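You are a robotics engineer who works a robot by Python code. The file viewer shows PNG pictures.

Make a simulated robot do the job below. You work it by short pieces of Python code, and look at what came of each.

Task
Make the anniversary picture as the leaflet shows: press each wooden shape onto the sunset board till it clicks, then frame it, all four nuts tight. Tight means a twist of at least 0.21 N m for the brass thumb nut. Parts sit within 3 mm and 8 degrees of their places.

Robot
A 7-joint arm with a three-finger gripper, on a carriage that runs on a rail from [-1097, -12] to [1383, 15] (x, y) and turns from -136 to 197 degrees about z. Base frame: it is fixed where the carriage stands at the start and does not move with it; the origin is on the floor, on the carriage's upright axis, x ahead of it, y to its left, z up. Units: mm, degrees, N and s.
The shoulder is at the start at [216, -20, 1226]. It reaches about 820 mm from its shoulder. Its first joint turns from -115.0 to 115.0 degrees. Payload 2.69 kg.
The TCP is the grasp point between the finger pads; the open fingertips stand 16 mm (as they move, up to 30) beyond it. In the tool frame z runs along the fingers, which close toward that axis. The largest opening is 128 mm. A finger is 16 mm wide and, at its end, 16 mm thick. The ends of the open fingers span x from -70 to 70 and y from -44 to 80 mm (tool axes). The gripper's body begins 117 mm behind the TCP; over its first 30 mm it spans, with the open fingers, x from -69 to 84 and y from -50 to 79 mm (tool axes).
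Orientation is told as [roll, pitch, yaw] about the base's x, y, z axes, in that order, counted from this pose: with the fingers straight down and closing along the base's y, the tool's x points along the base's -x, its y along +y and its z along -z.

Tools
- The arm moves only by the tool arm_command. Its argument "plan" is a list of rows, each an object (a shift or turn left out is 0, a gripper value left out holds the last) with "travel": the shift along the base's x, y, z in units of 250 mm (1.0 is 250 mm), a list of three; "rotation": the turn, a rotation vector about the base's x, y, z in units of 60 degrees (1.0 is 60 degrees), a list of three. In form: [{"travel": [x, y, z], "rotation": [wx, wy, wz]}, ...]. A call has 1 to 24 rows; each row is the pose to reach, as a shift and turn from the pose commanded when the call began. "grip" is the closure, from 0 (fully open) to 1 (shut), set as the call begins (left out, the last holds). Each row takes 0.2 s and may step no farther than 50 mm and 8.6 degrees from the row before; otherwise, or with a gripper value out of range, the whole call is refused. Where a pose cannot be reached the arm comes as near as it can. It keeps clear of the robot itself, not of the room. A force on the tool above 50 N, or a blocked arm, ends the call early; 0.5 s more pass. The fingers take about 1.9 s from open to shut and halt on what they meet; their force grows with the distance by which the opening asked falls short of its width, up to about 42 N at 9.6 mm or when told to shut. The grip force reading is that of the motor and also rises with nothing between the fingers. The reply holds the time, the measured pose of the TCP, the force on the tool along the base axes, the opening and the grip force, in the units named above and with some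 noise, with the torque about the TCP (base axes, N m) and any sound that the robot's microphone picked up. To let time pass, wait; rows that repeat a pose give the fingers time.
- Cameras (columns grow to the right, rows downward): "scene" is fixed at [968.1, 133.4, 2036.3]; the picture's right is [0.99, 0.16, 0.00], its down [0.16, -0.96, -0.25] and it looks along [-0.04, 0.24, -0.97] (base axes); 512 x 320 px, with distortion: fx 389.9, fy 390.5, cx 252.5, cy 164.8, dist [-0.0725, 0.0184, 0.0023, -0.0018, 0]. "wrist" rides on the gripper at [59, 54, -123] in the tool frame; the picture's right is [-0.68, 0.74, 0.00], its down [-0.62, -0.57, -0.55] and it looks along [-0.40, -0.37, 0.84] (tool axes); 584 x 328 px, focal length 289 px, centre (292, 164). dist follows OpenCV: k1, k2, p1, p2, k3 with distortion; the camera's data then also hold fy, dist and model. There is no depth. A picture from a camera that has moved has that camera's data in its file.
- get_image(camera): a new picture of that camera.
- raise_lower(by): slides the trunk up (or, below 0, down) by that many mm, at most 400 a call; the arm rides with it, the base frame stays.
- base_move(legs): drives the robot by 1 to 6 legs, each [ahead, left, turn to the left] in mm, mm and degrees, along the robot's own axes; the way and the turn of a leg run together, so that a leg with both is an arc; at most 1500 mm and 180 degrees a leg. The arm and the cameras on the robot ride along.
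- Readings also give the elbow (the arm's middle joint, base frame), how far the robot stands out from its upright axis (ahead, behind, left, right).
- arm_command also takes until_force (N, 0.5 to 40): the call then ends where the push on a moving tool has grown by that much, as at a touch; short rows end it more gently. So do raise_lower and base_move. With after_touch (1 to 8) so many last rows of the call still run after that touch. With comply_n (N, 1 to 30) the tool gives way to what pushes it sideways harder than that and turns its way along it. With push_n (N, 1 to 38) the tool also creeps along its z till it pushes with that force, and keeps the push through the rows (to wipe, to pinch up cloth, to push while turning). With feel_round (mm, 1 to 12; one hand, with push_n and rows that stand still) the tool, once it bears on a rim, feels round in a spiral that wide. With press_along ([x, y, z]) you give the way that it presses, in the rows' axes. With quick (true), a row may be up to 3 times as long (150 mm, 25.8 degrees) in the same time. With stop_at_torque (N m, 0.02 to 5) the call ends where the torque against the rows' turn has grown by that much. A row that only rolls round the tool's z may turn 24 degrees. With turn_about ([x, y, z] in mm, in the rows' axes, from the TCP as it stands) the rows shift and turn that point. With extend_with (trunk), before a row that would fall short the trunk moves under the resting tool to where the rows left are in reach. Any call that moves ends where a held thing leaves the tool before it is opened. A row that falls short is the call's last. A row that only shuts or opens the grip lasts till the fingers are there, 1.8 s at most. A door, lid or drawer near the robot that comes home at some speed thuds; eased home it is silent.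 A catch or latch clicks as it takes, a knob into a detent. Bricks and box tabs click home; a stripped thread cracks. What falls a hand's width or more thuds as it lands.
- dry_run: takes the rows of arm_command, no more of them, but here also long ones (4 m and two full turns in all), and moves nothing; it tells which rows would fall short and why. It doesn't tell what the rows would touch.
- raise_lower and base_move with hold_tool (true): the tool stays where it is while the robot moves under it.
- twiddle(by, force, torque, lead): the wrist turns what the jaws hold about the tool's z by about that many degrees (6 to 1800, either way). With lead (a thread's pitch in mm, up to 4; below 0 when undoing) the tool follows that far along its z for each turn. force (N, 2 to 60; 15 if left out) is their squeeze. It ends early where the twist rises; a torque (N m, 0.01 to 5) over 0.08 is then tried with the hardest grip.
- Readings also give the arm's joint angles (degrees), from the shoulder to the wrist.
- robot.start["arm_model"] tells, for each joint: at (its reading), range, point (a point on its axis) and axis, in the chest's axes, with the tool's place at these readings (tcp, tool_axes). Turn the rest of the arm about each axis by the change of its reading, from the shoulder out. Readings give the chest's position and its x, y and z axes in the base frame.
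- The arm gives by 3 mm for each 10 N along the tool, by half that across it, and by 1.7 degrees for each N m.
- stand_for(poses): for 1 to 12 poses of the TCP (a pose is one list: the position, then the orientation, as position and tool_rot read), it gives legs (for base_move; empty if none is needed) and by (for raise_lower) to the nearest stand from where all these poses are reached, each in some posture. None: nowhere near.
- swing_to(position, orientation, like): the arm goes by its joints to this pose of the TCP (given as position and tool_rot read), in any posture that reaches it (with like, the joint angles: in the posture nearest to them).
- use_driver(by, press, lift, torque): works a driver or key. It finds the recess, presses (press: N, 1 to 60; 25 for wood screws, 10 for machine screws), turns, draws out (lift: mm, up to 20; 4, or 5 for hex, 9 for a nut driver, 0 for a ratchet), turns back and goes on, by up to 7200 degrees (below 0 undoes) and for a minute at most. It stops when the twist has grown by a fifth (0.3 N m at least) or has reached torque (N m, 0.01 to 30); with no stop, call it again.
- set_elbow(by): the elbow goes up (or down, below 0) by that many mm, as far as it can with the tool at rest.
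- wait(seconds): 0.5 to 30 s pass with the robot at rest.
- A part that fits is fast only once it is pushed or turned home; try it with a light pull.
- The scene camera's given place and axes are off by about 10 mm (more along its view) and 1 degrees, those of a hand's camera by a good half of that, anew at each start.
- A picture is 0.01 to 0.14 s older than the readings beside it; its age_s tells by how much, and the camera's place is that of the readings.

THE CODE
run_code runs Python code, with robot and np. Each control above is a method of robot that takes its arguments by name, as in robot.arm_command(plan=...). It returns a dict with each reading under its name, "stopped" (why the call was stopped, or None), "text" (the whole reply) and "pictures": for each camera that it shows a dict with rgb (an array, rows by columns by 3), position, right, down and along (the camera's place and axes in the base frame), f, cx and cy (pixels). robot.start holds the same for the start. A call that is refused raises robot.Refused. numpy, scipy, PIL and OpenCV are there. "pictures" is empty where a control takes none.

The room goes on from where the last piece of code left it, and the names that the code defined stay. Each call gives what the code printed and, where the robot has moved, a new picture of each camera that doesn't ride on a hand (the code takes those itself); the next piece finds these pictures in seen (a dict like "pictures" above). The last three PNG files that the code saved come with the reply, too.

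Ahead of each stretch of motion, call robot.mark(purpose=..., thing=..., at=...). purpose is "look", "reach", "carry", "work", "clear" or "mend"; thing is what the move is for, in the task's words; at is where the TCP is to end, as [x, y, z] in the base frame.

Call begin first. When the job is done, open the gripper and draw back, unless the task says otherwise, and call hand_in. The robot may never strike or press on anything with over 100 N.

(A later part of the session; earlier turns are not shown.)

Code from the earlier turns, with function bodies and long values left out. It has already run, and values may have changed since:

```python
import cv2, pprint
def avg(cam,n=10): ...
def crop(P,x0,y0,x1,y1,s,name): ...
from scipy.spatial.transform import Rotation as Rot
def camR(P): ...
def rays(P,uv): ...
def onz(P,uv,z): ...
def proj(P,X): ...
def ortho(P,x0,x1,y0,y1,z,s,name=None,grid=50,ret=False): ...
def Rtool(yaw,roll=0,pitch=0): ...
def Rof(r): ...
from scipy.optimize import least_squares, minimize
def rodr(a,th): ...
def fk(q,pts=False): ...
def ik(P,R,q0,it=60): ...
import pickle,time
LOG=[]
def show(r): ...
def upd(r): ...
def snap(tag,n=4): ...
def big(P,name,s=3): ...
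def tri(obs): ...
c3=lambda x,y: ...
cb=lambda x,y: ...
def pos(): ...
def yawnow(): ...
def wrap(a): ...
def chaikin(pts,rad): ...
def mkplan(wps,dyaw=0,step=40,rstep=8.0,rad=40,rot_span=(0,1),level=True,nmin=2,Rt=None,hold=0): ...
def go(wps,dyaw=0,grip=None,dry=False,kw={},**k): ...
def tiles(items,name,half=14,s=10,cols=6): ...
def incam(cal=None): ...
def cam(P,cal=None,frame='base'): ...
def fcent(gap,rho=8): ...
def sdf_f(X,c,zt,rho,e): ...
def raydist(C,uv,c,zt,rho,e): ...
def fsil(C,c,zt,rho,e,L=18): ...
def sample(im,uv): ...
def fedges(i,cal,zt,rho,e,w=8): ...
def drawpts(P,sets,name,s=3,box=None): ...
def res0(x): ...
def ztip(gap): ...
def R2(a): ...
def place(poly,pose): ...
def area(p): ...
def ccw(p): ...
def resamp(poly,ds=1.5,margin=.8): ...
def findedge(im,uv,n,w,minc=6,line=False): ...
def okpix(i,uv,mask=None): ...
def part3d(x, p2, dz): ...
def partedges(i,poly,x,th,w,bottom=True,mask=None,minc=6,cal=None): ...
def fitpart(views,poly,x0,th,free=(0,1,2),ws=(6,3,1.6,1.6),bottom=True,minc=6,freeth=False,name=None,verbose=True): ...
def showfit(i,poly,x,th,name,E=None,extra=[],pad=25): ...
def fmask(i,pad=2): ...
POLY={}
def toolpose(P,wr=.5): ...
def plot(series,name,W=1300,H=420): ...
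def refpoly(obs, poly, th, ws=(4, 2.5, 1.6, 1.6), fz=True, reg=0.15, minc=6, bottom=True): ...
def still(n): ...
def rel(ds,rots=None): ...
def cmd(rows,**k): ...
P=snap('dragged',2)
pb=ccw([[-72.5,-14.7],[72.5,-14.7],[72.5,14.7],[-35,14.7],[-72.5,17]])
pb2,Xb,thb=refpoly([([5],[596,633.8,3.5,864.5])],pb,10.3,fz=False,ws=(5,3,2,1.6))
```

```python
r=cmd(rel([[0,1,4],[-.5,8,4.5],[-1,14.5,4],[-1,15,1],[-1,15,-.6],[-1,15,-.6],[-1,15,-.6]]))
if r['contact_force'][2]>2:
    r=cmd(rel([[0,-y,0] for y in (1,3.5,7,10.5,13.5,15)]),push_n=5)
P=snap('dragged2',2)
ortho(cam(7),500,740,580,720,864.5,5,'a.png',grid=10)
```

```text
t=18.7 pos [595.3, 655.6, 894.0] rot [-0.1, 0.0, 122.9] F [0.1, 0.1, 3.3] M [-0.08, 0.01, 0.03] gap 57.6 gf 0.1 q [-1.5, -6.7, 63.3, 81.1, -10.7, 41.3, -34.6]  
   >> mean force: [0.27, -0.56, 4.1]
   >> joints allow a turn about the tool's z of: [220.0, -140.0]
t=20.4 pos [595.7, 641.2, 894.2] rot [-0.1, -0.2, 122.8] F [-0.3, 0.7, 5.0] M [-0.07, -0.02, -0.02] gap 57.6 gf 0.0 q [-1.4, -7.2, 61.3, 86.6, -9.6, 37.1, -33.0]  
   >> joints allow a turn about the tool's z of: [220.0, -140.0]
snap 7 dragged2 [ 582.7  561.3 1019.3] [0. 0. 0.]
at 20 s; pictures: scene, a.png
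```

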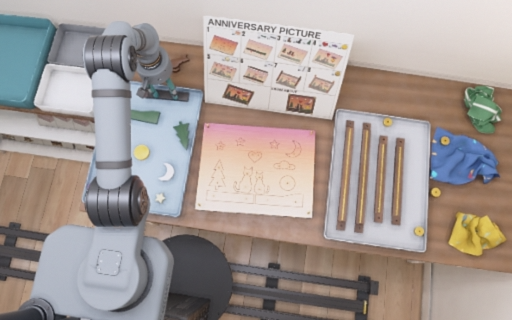

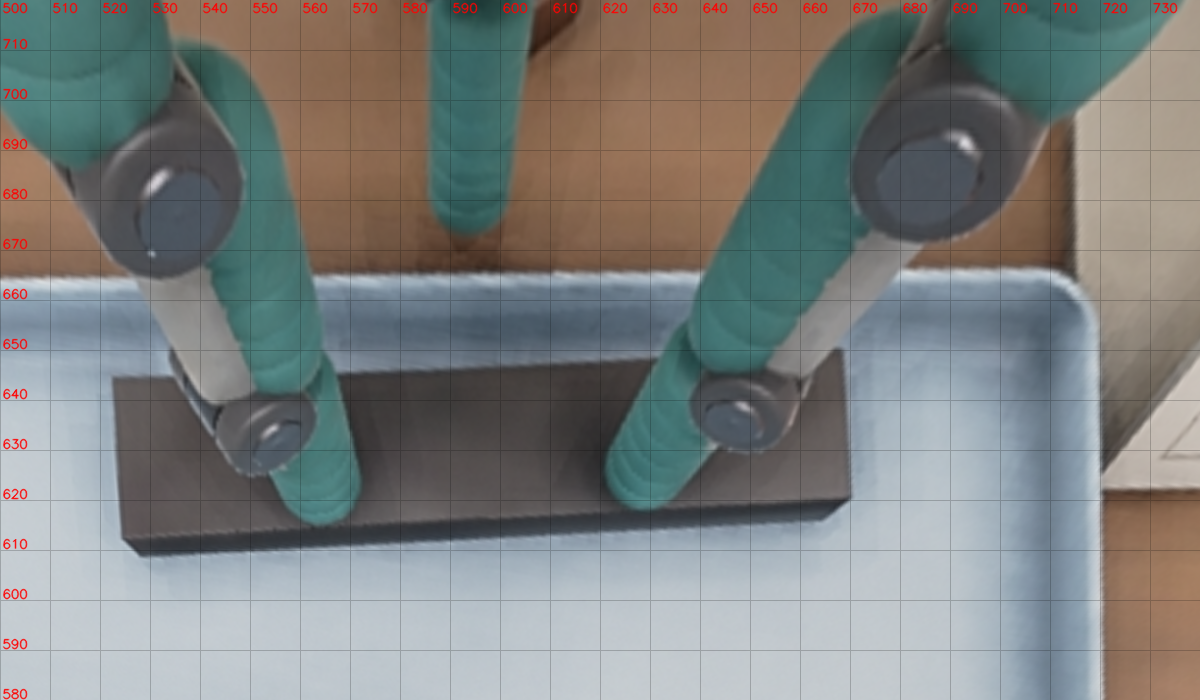

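```python
POLY['black']=pb2
robot.mark(purpose='mend',thing='black ground strip (hook it off the tray wall)',at=[515,612,886])
p=pos()
r=go([[p[0],p[1],906],[514.5,612.5,906],[514.5,612.5,902]],0,step=25,rad=8,hold=1)
P=snap('hook',2)
xb,_,E=fitpart([8],pb2,[596,631.5,3.5,864.3],10.3,free=(0,1,2))
print('corner',place(pb2,xb)); t,R=toolpose(P); print('fingers',[t+R@np.r_[c,30] for c in fcent(57.6,8.2)])
ortho(cam(8),470,710,570,700,868.5,6,'a.png',grid=10)
```

```text
t=21.9 pos [515.4, 612.1, 901.4] rot [-0.2, 0.4, 122.7] F [0.2, -0.5, -0.4] M [0.0, 0.01, 0.01] gap 57.6 gf 0.0 q [-8.0, -10.1, 59.1, 90.4, -9.6, 35.8, -22.9]  
   >> joints allow a turn about the tool's z of: [210.0, -150.0]
snap 8 hook [ 500.8  532.6 1024.9] [0. 0. 0.]
fit [597.34 630.74   3.11 864.3    0.     0.  ] th 10.30 n 201 med 0.09 sd [0.11 0.03 0.04]
corner [[524.92 612.21]
 [671.45 620.2 ]
 [669.61 649.95]
 [561.71 644.75]
 [523.24 644.57]]
fingers [array([483.43, 591.95, 871.2 ]), array([512.76, 648.93, 871.09]), array([547.44, 595.04, 871.48])]
at 22 s; pictures: scene, a.png
```

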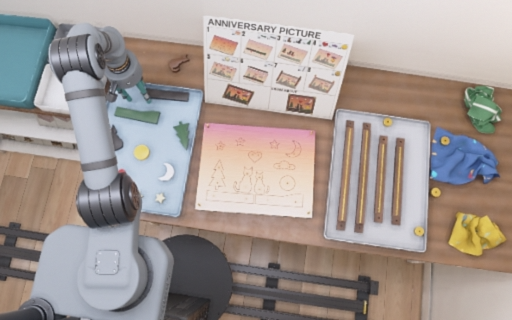

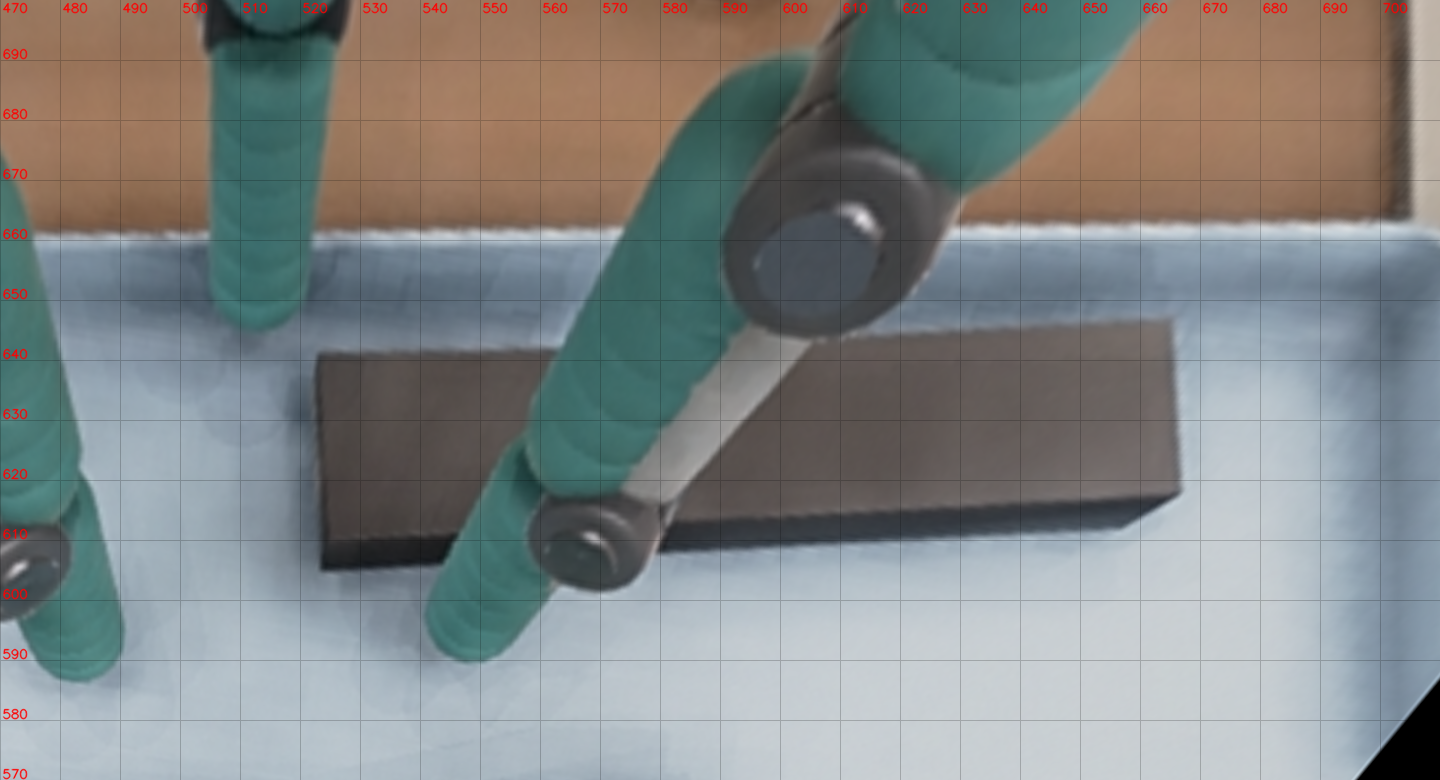

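```python
r=cmd(rel([[0,.6,-4],[0,1,-10],[1,1,-15],[3.5,1,-15.3],[6,-1,-15.3],[8.5,-6,-15.3],[10,-11,-15.3],[10.5,-14,-15.3]]),until_force=10)
P=snap('hooked',2)
ortho(cam(9),470,710,570,700,864.3,6,'a.png',grid=10)
```

```text
t=24.0 pos [524.9, 598.0, 886.1] rot [-0.1, 0.3, 122.8] F [-0.8, -0.5, 0.5] M [0.04, -0.04, 0.0] gap 57.6 gf 0.0 q [-7.1, -10.4, 59.6, 95.3, -7.8, 29.4, -21.8]  
   >> joints allow a turn about the tool's z of: [210.0, -150.0]
snap 9 hooked [ 511.8  518.  1009.3] [0. 0. 0.]
at 24 s; pictures: scene, a.png
```

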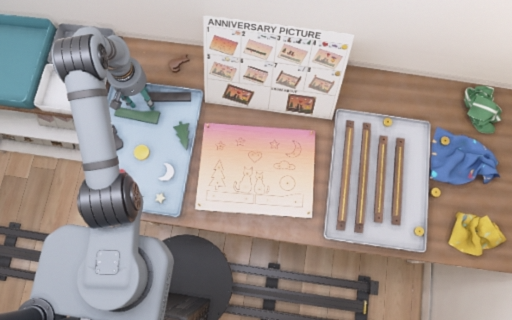

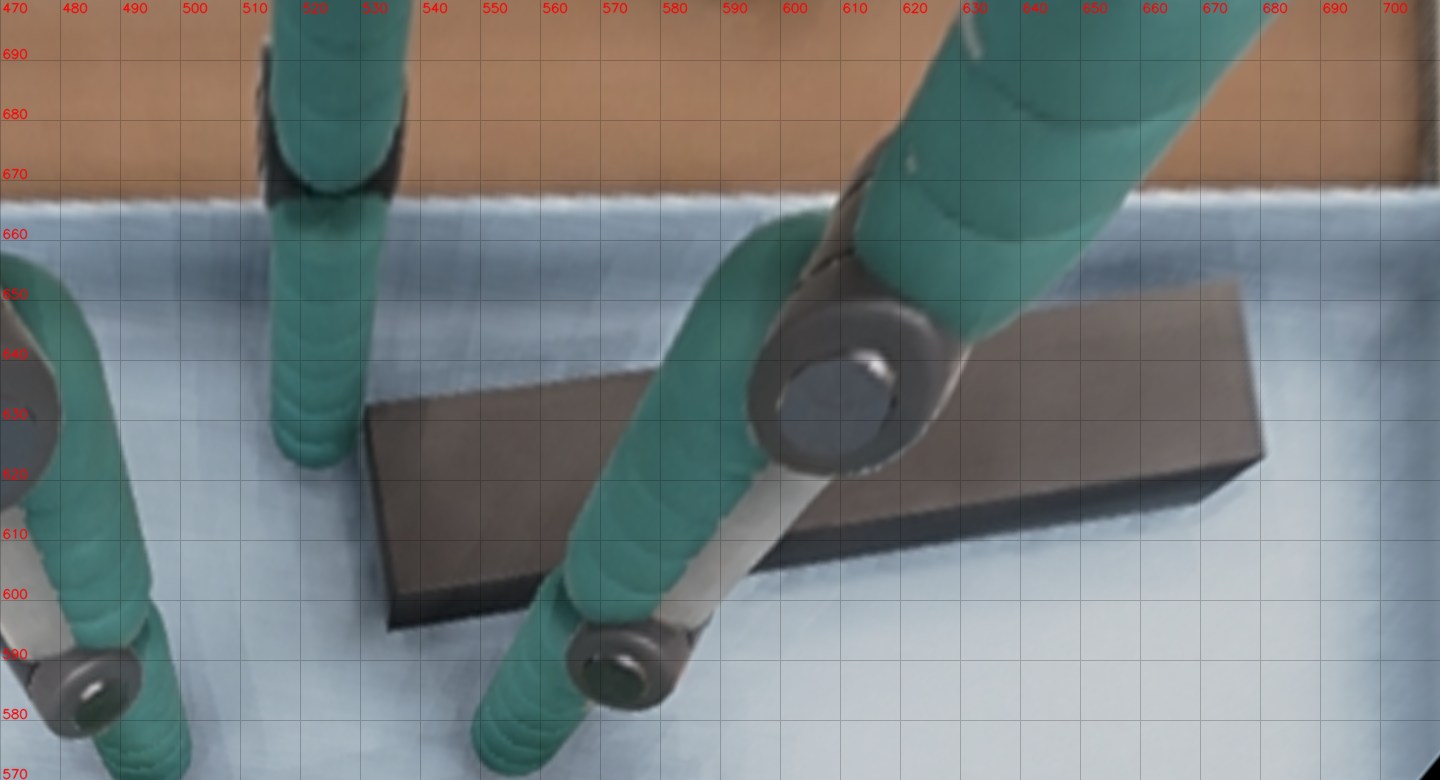

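```python
xb,_,E=fitpart([9],pb2,[606,627,8.6,864.3],10.3,free=(0,1,2))
th_=xb[2]; F=xb[:2]+R2(th_)@[0,23.2]; T=F-R2(th_)@[0,36.9]; print(F,T)
robot.mark(purpose='reach',thing='black ground strip',at=[T[0],T[1],886])
p=pos()
r=go([[p[0]-1,p[1]+12,886],[T[0]-30,T[1]-1.5,886],[T[0],T[1]-.3,886]],120+th_-yawnow(),step=14,rad=6,rot_span=(.3,1),kw=dict(until_force=12))
P=snap('around black',2); big(P,'a.png',2)
xb,_,E=fitpart([10],pb2,xb,10.3,free=(0,1,2),name='b.png')
```

```text
fit [606.37 626.75   9.01 864.3    0.     0.  ] th 10.30 n 206 med 0.12 sd [0.07 0.04 0.04]
[602.73 649.66] [608.51 613.22]
t=28.1 pos [610.1, 613.5, 885.6] rot [0.1, -0.1, 129.2] F [-0.2, -0.1, 0.2] M [-0.03, 0.0, -0.01] gap 57.6 gf 0.1 q [0.9, -9.1, 59.2, 96.4, -6.9, 28.0, -37.7]  
   >> joints allow a turn about the tool's z of: [220.0, -140.0]
snap 10 around black [ 604.   531.6 1008.7] [0. 0. 0.]
fit [605.44 626.54   9.06 864.3    0.     0.  ] th 10.30 n 140 med 0.12 sd [0.11 0.04 0.07]
at 28 s; pictures: scene, a.png, b.png
```

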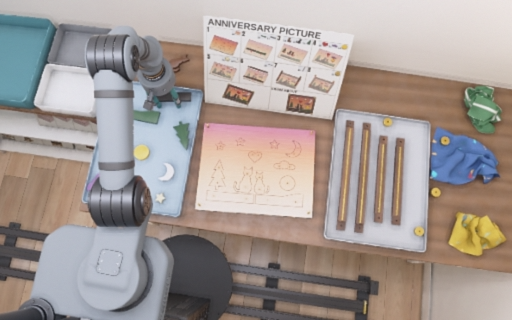

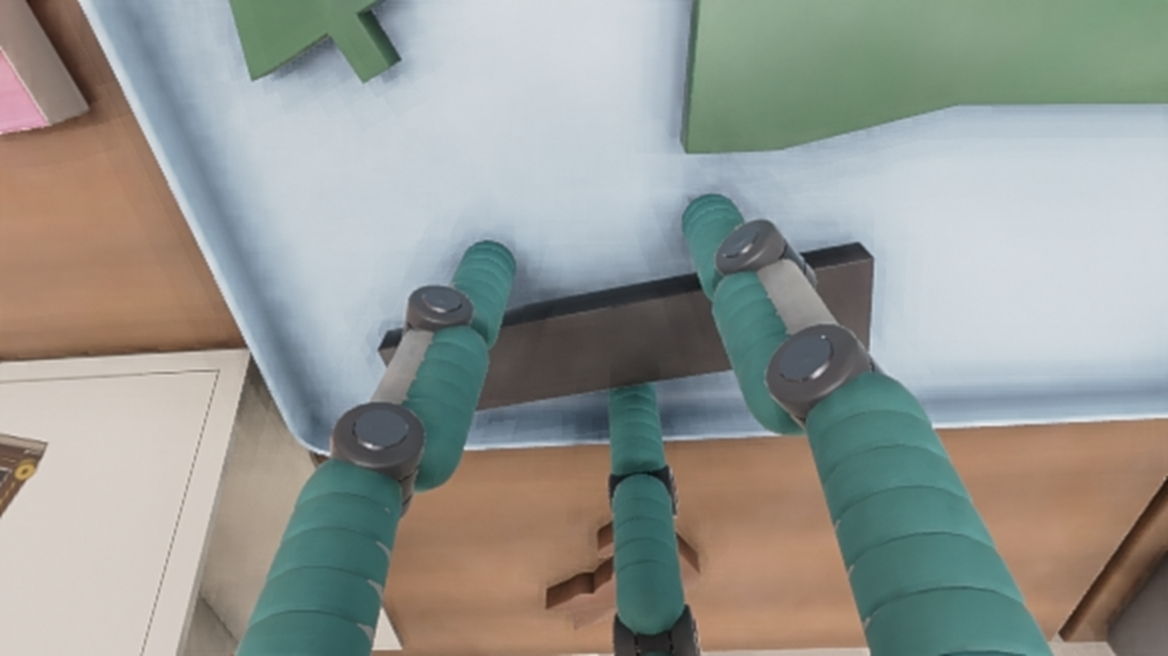

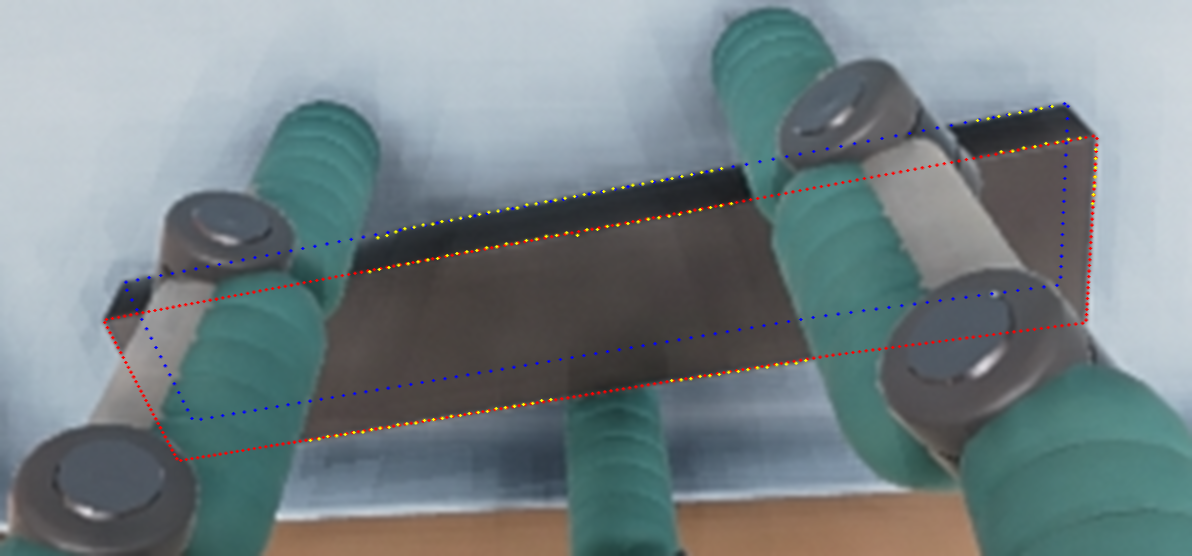

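```python
def G(gap): return float(np.clip(1-gap/128.0,0,1))
r=cmd(still(1),grip=G(32))
P=snap('black gripped',2); big(P,'a.png',2)
xb,_,E=fitpart([11],pb2,[606,621,9,864.3],10.3,free=(0,1,2),name='b.png')
```

```text
t=29.1 pos [610.0, 613.7, 885.8] rot [0.1, -0.1, 129.2] F [-0.5, 0.6, 0.9] M [0.05, 0.04, -0.02] gap 43.6 gf 40.3 q [0.9, -9.1, 59.2, 96.5, -6.8, 27.9, -37.6]  
   >> mean force: [-0.01, 0.4, 0.79]
   >> joints allow a turn about the tool's z of: [220.0, -140.0]
snap 11 black gripped [ 603.9  531.6 1008.8] [0. 0. 0.]
fit [606.38 620.9    9.17 864.3    0.     0.  ] th 10.30 n 158 med 0.13 sd [0.07 0.04 0.05]
at 29 s; pictures: scene, a.png, b.png
```

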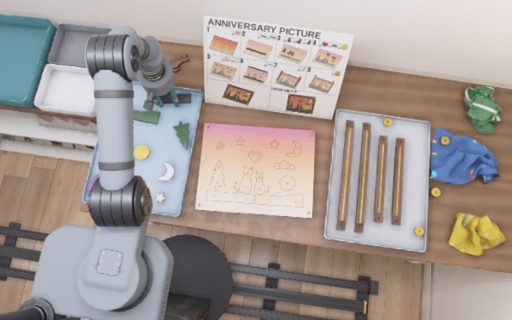

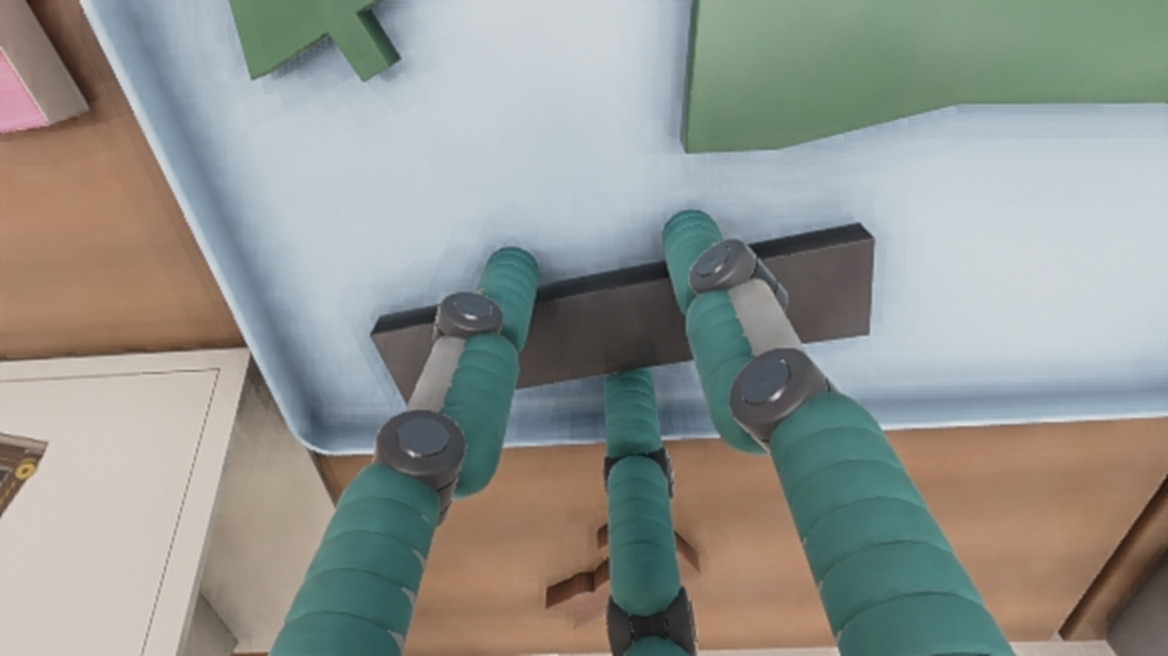

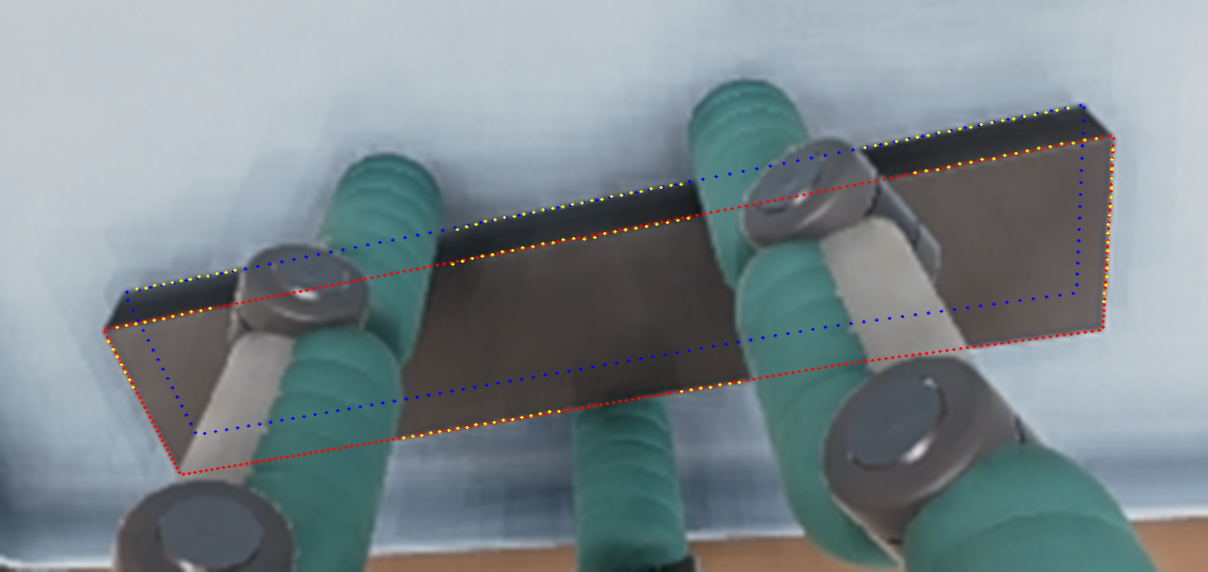

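```python
p=pos()
wp=[[p[0],p[1]-2,950],[800,400,1005],[866,318,1005]]
go(wp,124.6-yawnow(),dry=True)
robot.mark(purpose='carry',thing='black ground strip',at=[866,319,897])
r=go(wp,124.6-yawnow(),step=42,rad=50,hold=1)
P=snap('over board',3); big(P,'a.png',3); ortho(cam(12),730,1130,260,600,866,4,'b.png',grid=20)
```

```text
13 every row is in reach
t=32.6 pos [863.8, 316.5, 1004.9] rot [-0.1, 0.1, 124.6] F [0.5, 0.4, -0.1] M [-0.01, 0.02, 0.02] gap 43.6 gf 41.7 q [78.0, -66.3, 20.1, 146.7, -4.1, 15.3, -49.0]  
   >> joints allow a turn about the tool's z of: [220.0, -120.0]
snap 12 over board [ 852.9  235.5 1128.9] [0. 0. 0.]
at 33 s; pictures: scene, a.png, b.png
```

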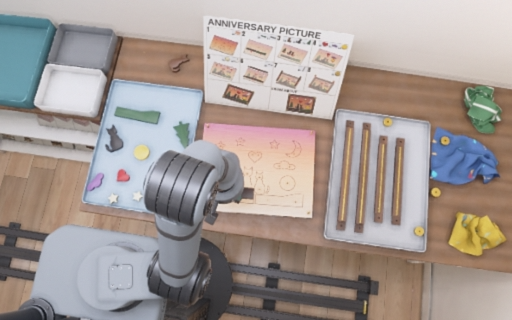

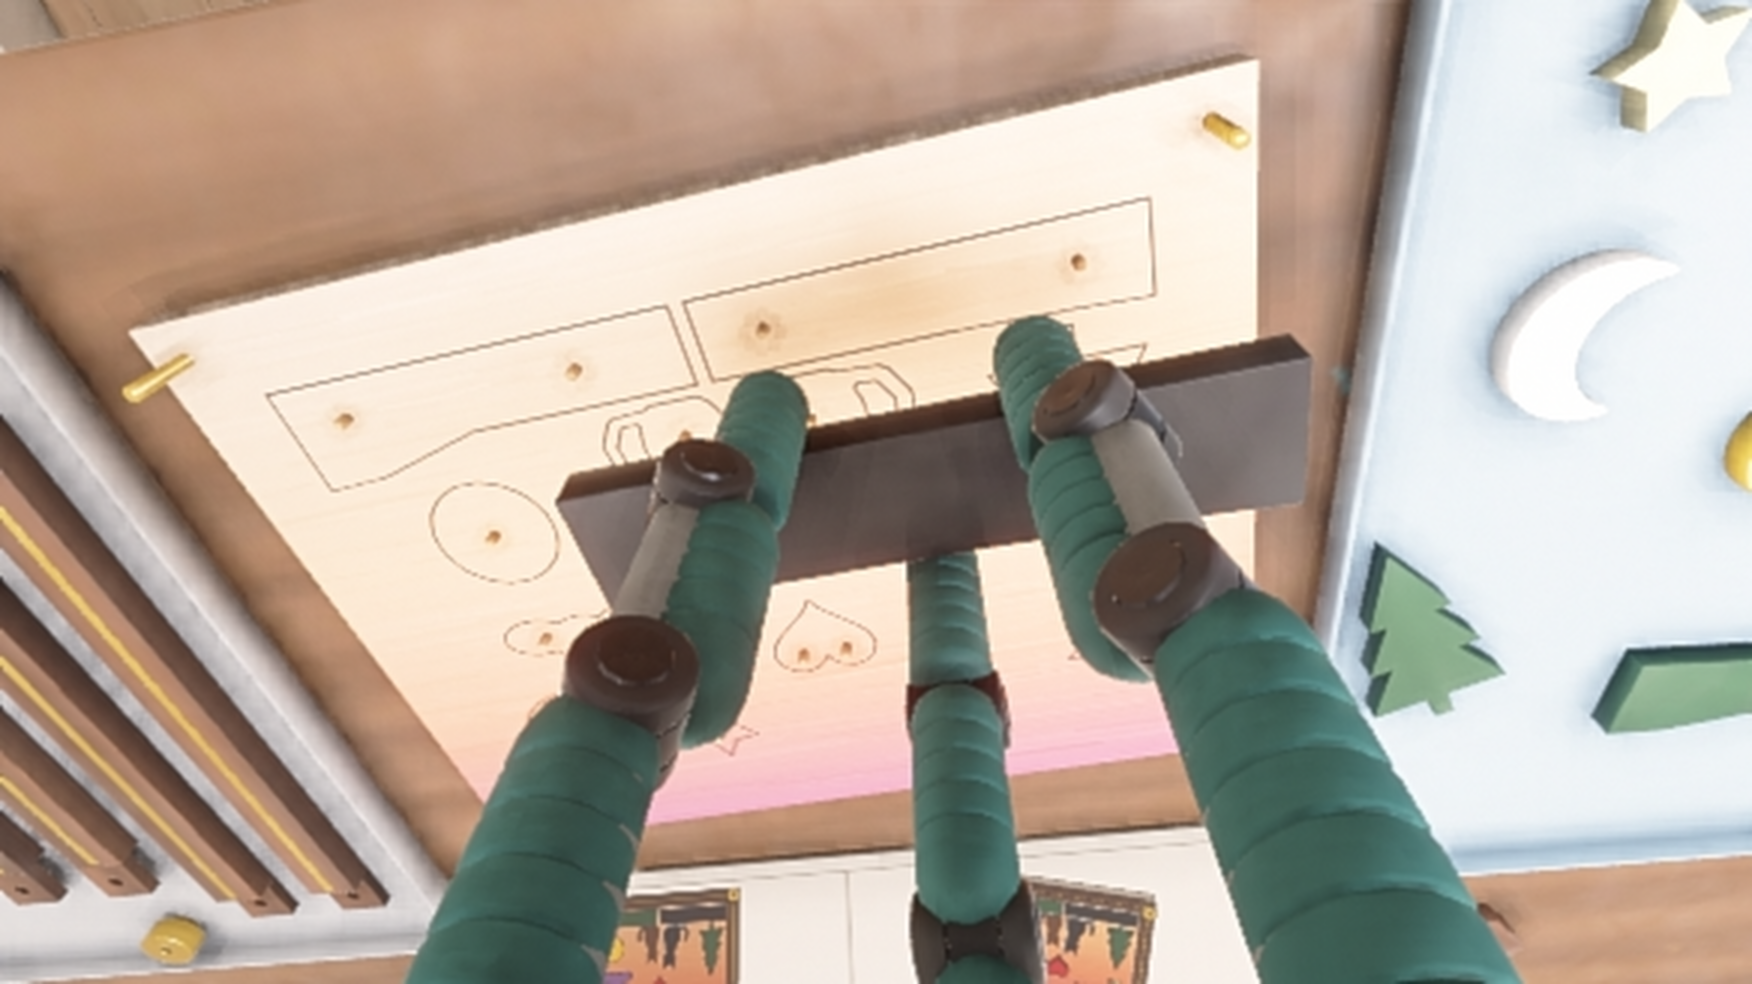

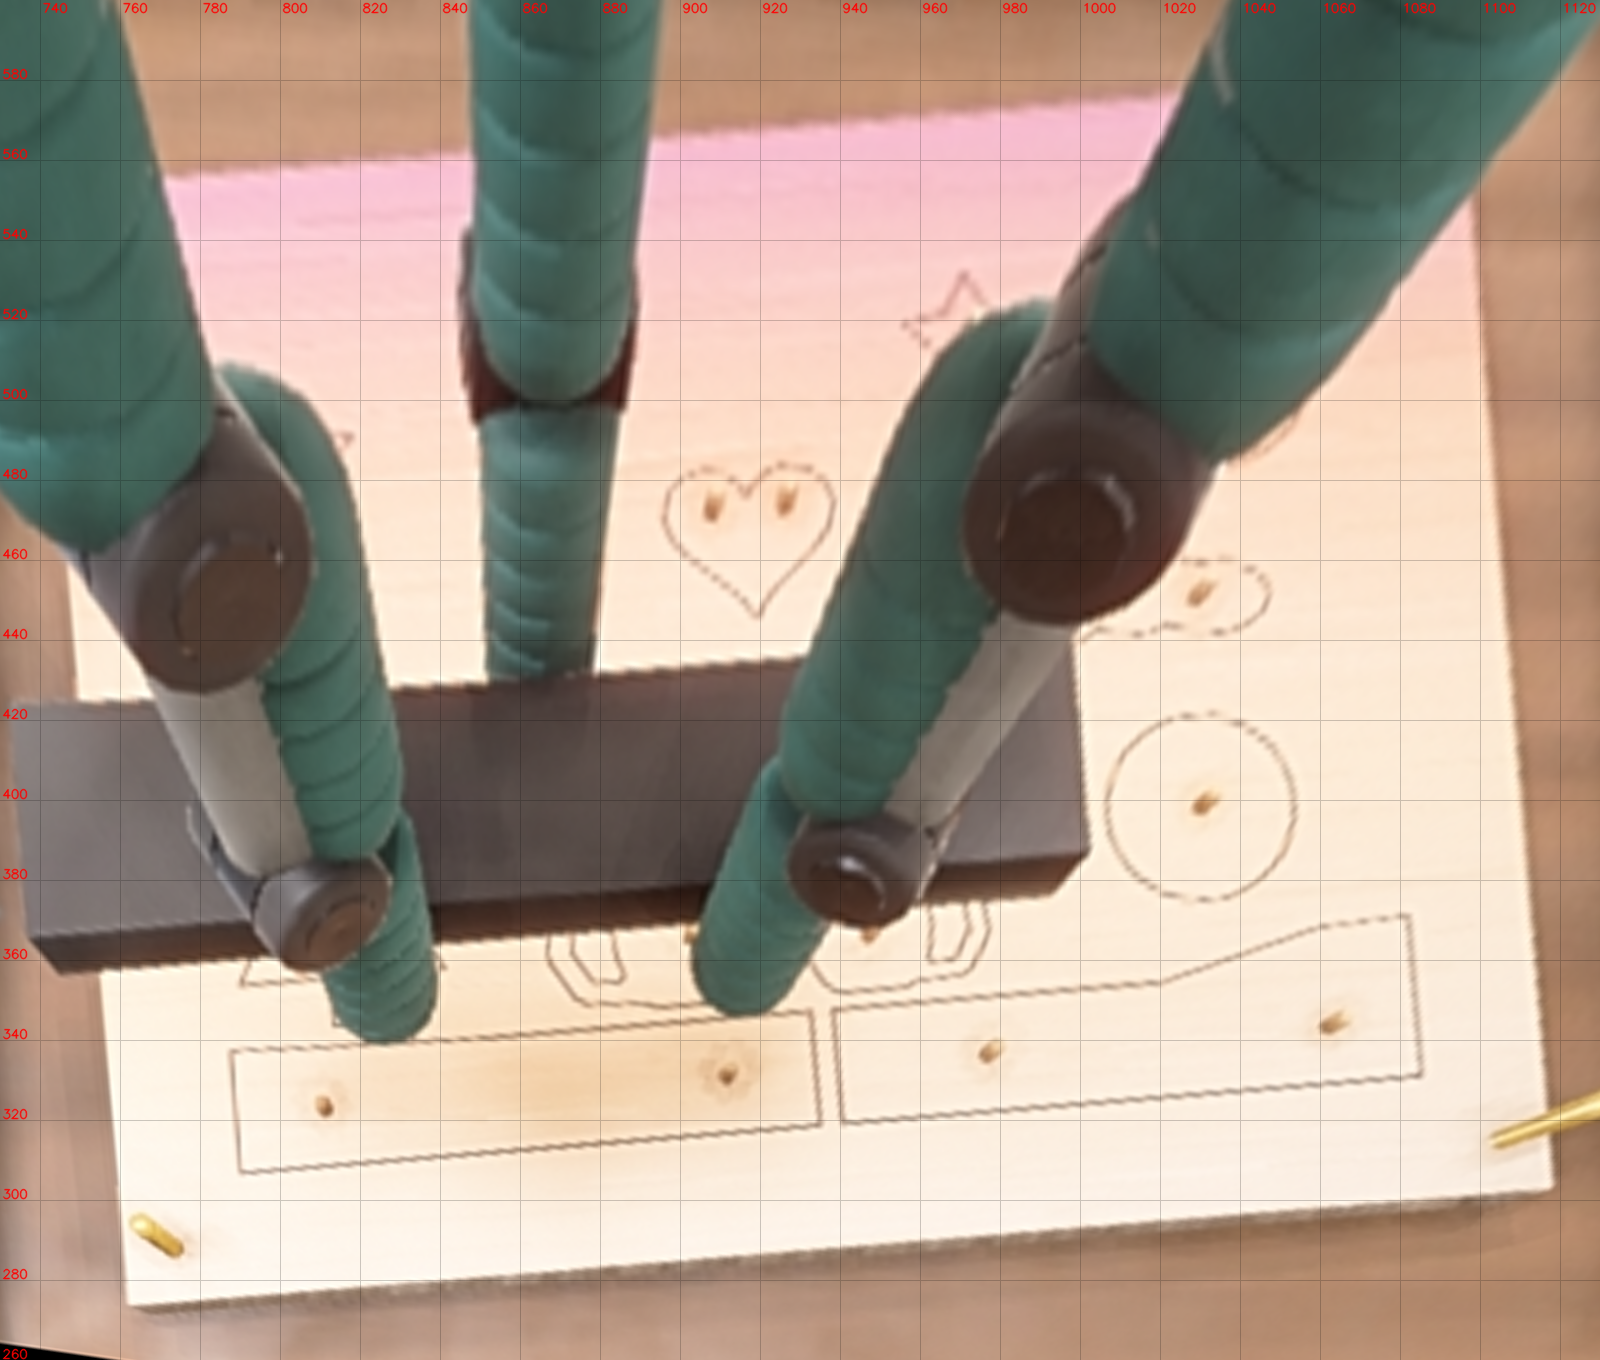

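```python
o1=lambda L:np.array([[730+u/4,600-v/4] for u,v in L])
o12=lambda L:np.array([[730+u/4+.7,600-v/4-1.1] for u,v in L])
def star(c,R=16.4,r=8.2,a=4.6): return np.array([[c[0]+(R if k%2==0 else r)*np.cos(np.radians(90+a+36*k)),c[1]+(R if k%2==0 else r)*np.sin(np.radians(90+a+36*k))] for k in range(10)])
OL={'black':o12([(242,1173),(821,1125),(812,1010),(385,1042),(231,1051)]),
'green':o1([(843,1127),(1421,1080),(1411,919),(1320,931),(1167,985),(836,1012)]),
'heart':o1([(760,624),(720,588),(685,555),(668,525),(670,498),(685,481),(708,475),(732,482),(753,499),(768,477),(793,467),(818,473),(836,493),(839,518),(826,548),(795,585)]),
'cloud':o1([(1002,617),(1010,596),(1035,581),(1070,577),(1080,555),(1103,540),(1133,535),(1163,542),(1183,556),(1193,570),(1225,566),(1255,574),(1272,592),(1270,613),(1250,632),(1215,641),(1185,637),(1167,630),(1135,640),(1098,636),(1080,648),(1050,653),(1020,643)]),
'bcat':o1([(641,684),(678,714),(708,712),(739,677),(745,715),(751,750),(744,778),(724,797),(740,820),(744,862),(762,890),(773,925),(770,968),(757,995),(742,1006),(660,1012),(648,1007),(592,1008),(570,990),(553,960),(553,910),(558,895),(570,891),(580,902),(578,940),(585,965),(603,986),(630,985),(622,965),(616,925),(625,890),(646,860),(649,825),(664,798),(648,780),(640,750),(643,715)]),
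'rcat':o1([(799,726),(830,749),(855,747),(882,720),(886,750),(890,785),(886,805),(877,816),(892,835),(900,862),(922,885),(933,915),(932,945),(929,963),(955,963),(970,935),(961,890),(965,881),(980,880),(990,915),(991,945),(972,975),(920,984),(908,990),(840,996),(820,975),(807,940),(807,905),(818,870),(818,845),(826,820),(808,805),(801,775)]),
'sun':np.array([[1030.3+23.7*np.cos(a),397.2+23.7*np.sin(a)] for a in np.linspace(0,2*np.pi,28,endpoint=False)]),
'star1':star((804.5,483)),'star2':star((865,507.5)),'star3':star((972.8,515.5))}
OL={k:ccw(v) for k,v in OL.items()}
ZB=866.0
BP=np.zeros(3); BC=np.array([930.,425])
def b2w(p,bp=None):
    bp=BP if bp is None else bp
    return (p-BC)@R2(bp[2]).T+BC+bp[:2]
HELD={}   # view -> extra mask
def partmask(i,poly,x,th,pad=3):
    C=cam(i); m=np.zeros((328,584),np.uint8); t=proj(C,part3d(x,poly,0)); b=proj(C,part3d(x,poly,th))
    for q in [t,b]+[np.array([t[k],t[(k+1)%len(t)],b[(k+1)%len(t)],b[k]]) for k in range(len(t))]:
        cv2.fillPoly(m,[np.round(np.clip(q,-4000,4000)).astype(np.int32)],1)
    return cv2.dilate(m,cv2.getStructuringElement(cv2.MORPH_ELLIPSE,(2*pad+1,2*pad+1)))>0
def vmask(i):
    m=fmask(i,3)
    return m|HELD[i] if i in HELD else m
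def lineobs(i,names,w,bp=None,C=None,mask=None,minc=7):
    C=C or cam(i); m=vmask(i) if mask is None else mask; out=[]
    for k in names:
        p,n,ix=resamp(OL[k],1.5,1.2); X=np.c_[b2w(p,bp),np.full(len(p),ZB)]
        dep=(X-C['position'])@C['along']
        if (dep<20).any(): continue
        uv=proj(C,X)
        tg=proj(C,np.c_[b2w(p+np.c_[-n[:,1],n[:,0]],bp),np.full(len(p),ZB)])-uv; nn=np.c_[tg[:,1],-tg[:,0]]; nn/=np.linalg.norm(nn,axis=1,keepdims=True)
        ok=okpix(i,uv,m)
        if not ok.any(): continue
        off,good,st=findedge(C['rgb'],uv,nn,w,minc,line=True); ok&=good
        if ok.any(): out.append(dict(k=k,p=p[ok],ix=ix[ok],uv=(uv+nn*off[:,None])[ok],nn=nn[ok]))
    return out
def shiftcam(C,d,t0):
    R=Rot.from_rotvec(np.radians(d[3:6])).as_matrix(); D=dict(C); D['position']=t0+R@(C['position']-t0)+d[:3]
    for k in ('right','down','along'): D[k]=R@C[k]
    return D
xh,_,E=fitpart([12],pb2,[860.8,324,4.6,864.3+119.5],10.3,free=(0,1,2,3,4,5),name='a.png')
HELD[12]=partmask(12,pb2,xh,10.3)
def bundle(views,names=None,ws=(3,2,1.6),fz=True,fv=True,reg=.25,zprior=None):
    global ZB
    names=names or list(OL); D={i:np.zeros(6) for i in views}; Cs={i:cam(i) for i in views}; T={i:toolpose(LOG[i])[0] for i in views}; ms={i:vmask(i) for i in views}
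    O0={k:OL[k].copy() for k in names}
    for w in ws:
        ob={i:lineobs(i,[k for k in names if k not in LOG[i].get('placed',())],w,LOG[i].get('bp',np.zeros(3)),shiftcam(Cs[i],D[i],T[i]),ms[i]) for i in views}
        offs=np.cumsum([0]+[OL[k].size for k in names]) if fv else [0]; nv=offs[-1]
        def res(y):
            V={k:y[offs[j]:offs[j+1]].reshape(-1,2) for j,k in enumerate(names)} if fv else OL; z=y[nv] if fz else ZB; out=[]
            for a,i in enumerate(views):
                d=y[nv+1+6*a:nv+7+6*a]; C=shiftcam(Cs[i],d,T[i])
                for e in ob[i]:
                    pl=V[e['k']]; j=e['ix'][:,0].astype(int); t=e['ix'][:,1:2]; p=pl[j]*(1-t)+pl[(j+1)%len(pl)]*t
                    out.append(((proj(C,np.c_[b2w(p,LOG[i].get('bp',np.zeros(3))),np.full(len(p),z)])-e['uv'])*e['nn']).sum(1)*.6)
                out.append(np.r_[d[:3]/.6,d[3:]/.08]*.3)
            if fv: out+=[reg*(V[k]-O0[k]).ravel()*.3 for k in names]
            out.append([(y[nv]-(zprior[0] if zprior else ZB))*(.3/zprior[1] if zprior else .01)])
            return np.concatenate(out)
        y0=np.concatenate(([OL[k].ravel() for k in names] if fv else [])+[[ZB]]+[D[i] for i in views])
        s=least_squares(res,y0,loss='soft_l1',f_scale=.4,max_nfev=15); y=s.x
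        if fv:
            for j,k in enumerate(names): OL[k]=y[offs[j]:offs[j+1]].reshape(-1,2).copy()
        if fz: ZB=y[nv]
        for a,i in enumerate(views): D[i]=y[nv+1+6*a:nv+7+6*a]
    print('ZB %.2f'%ZB,'med %.2f'%(np.median(np.abs(s.fun))/.6),{i:D[i] for i in views})
    return D,ob
t0=time.time(); D,ob=bundle([1,12]); print(time.time()-t0)
def showboard(i,name,C=None,bp=None,ob=None,s=3,box=None,names=None):
    C=C or cam(i); pts=np.vstack([resamp(OL[k],1.5,0)[0] for k in (names or OL)]); X=np.c_[b2w(pts,bp),np.full(len(pts),ZB)]
    X=X[(X-C['position'])@C['along']>20]; uv=proj(C,X); uv=uv[(np.abs(uv-[292,164])<[300,170]).all(1)]
    drawpts(C,[(uv,(255,0,0))]+([(e['uv'],(0,0,255)) for e in ob] if ob else []),name,s=s,box=box)
showboard(12,'b.png',shiftcam(cam(12),D[12],toolpose(LOG[12])[0]),s=4,box=(60,40,420,270))
showboard(1,'c.png',shiftcam(cam(1),D[1],toolpose(LOG[1])[0]),s=6,box=(0,0,240,150))
```

```text
fit [862.14 323.91   4.55 983.79  -0.4   -0.04] th 10.30 n 162 med 0.12 sd [0.48 0.1  0.45 0.21 0.27 0.8 ]
ZB 866.86 med 0.06 {1: array([ 0.  ,  0.37,  0.34,  0.  ,  0.  , -0.01]), 12: array([ 1.  , -0.15, -0.34, -0.05,  0.02,  0.01])}
45.4458703994751
at 33 s; pictures: a.png, b.png, c.png
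```

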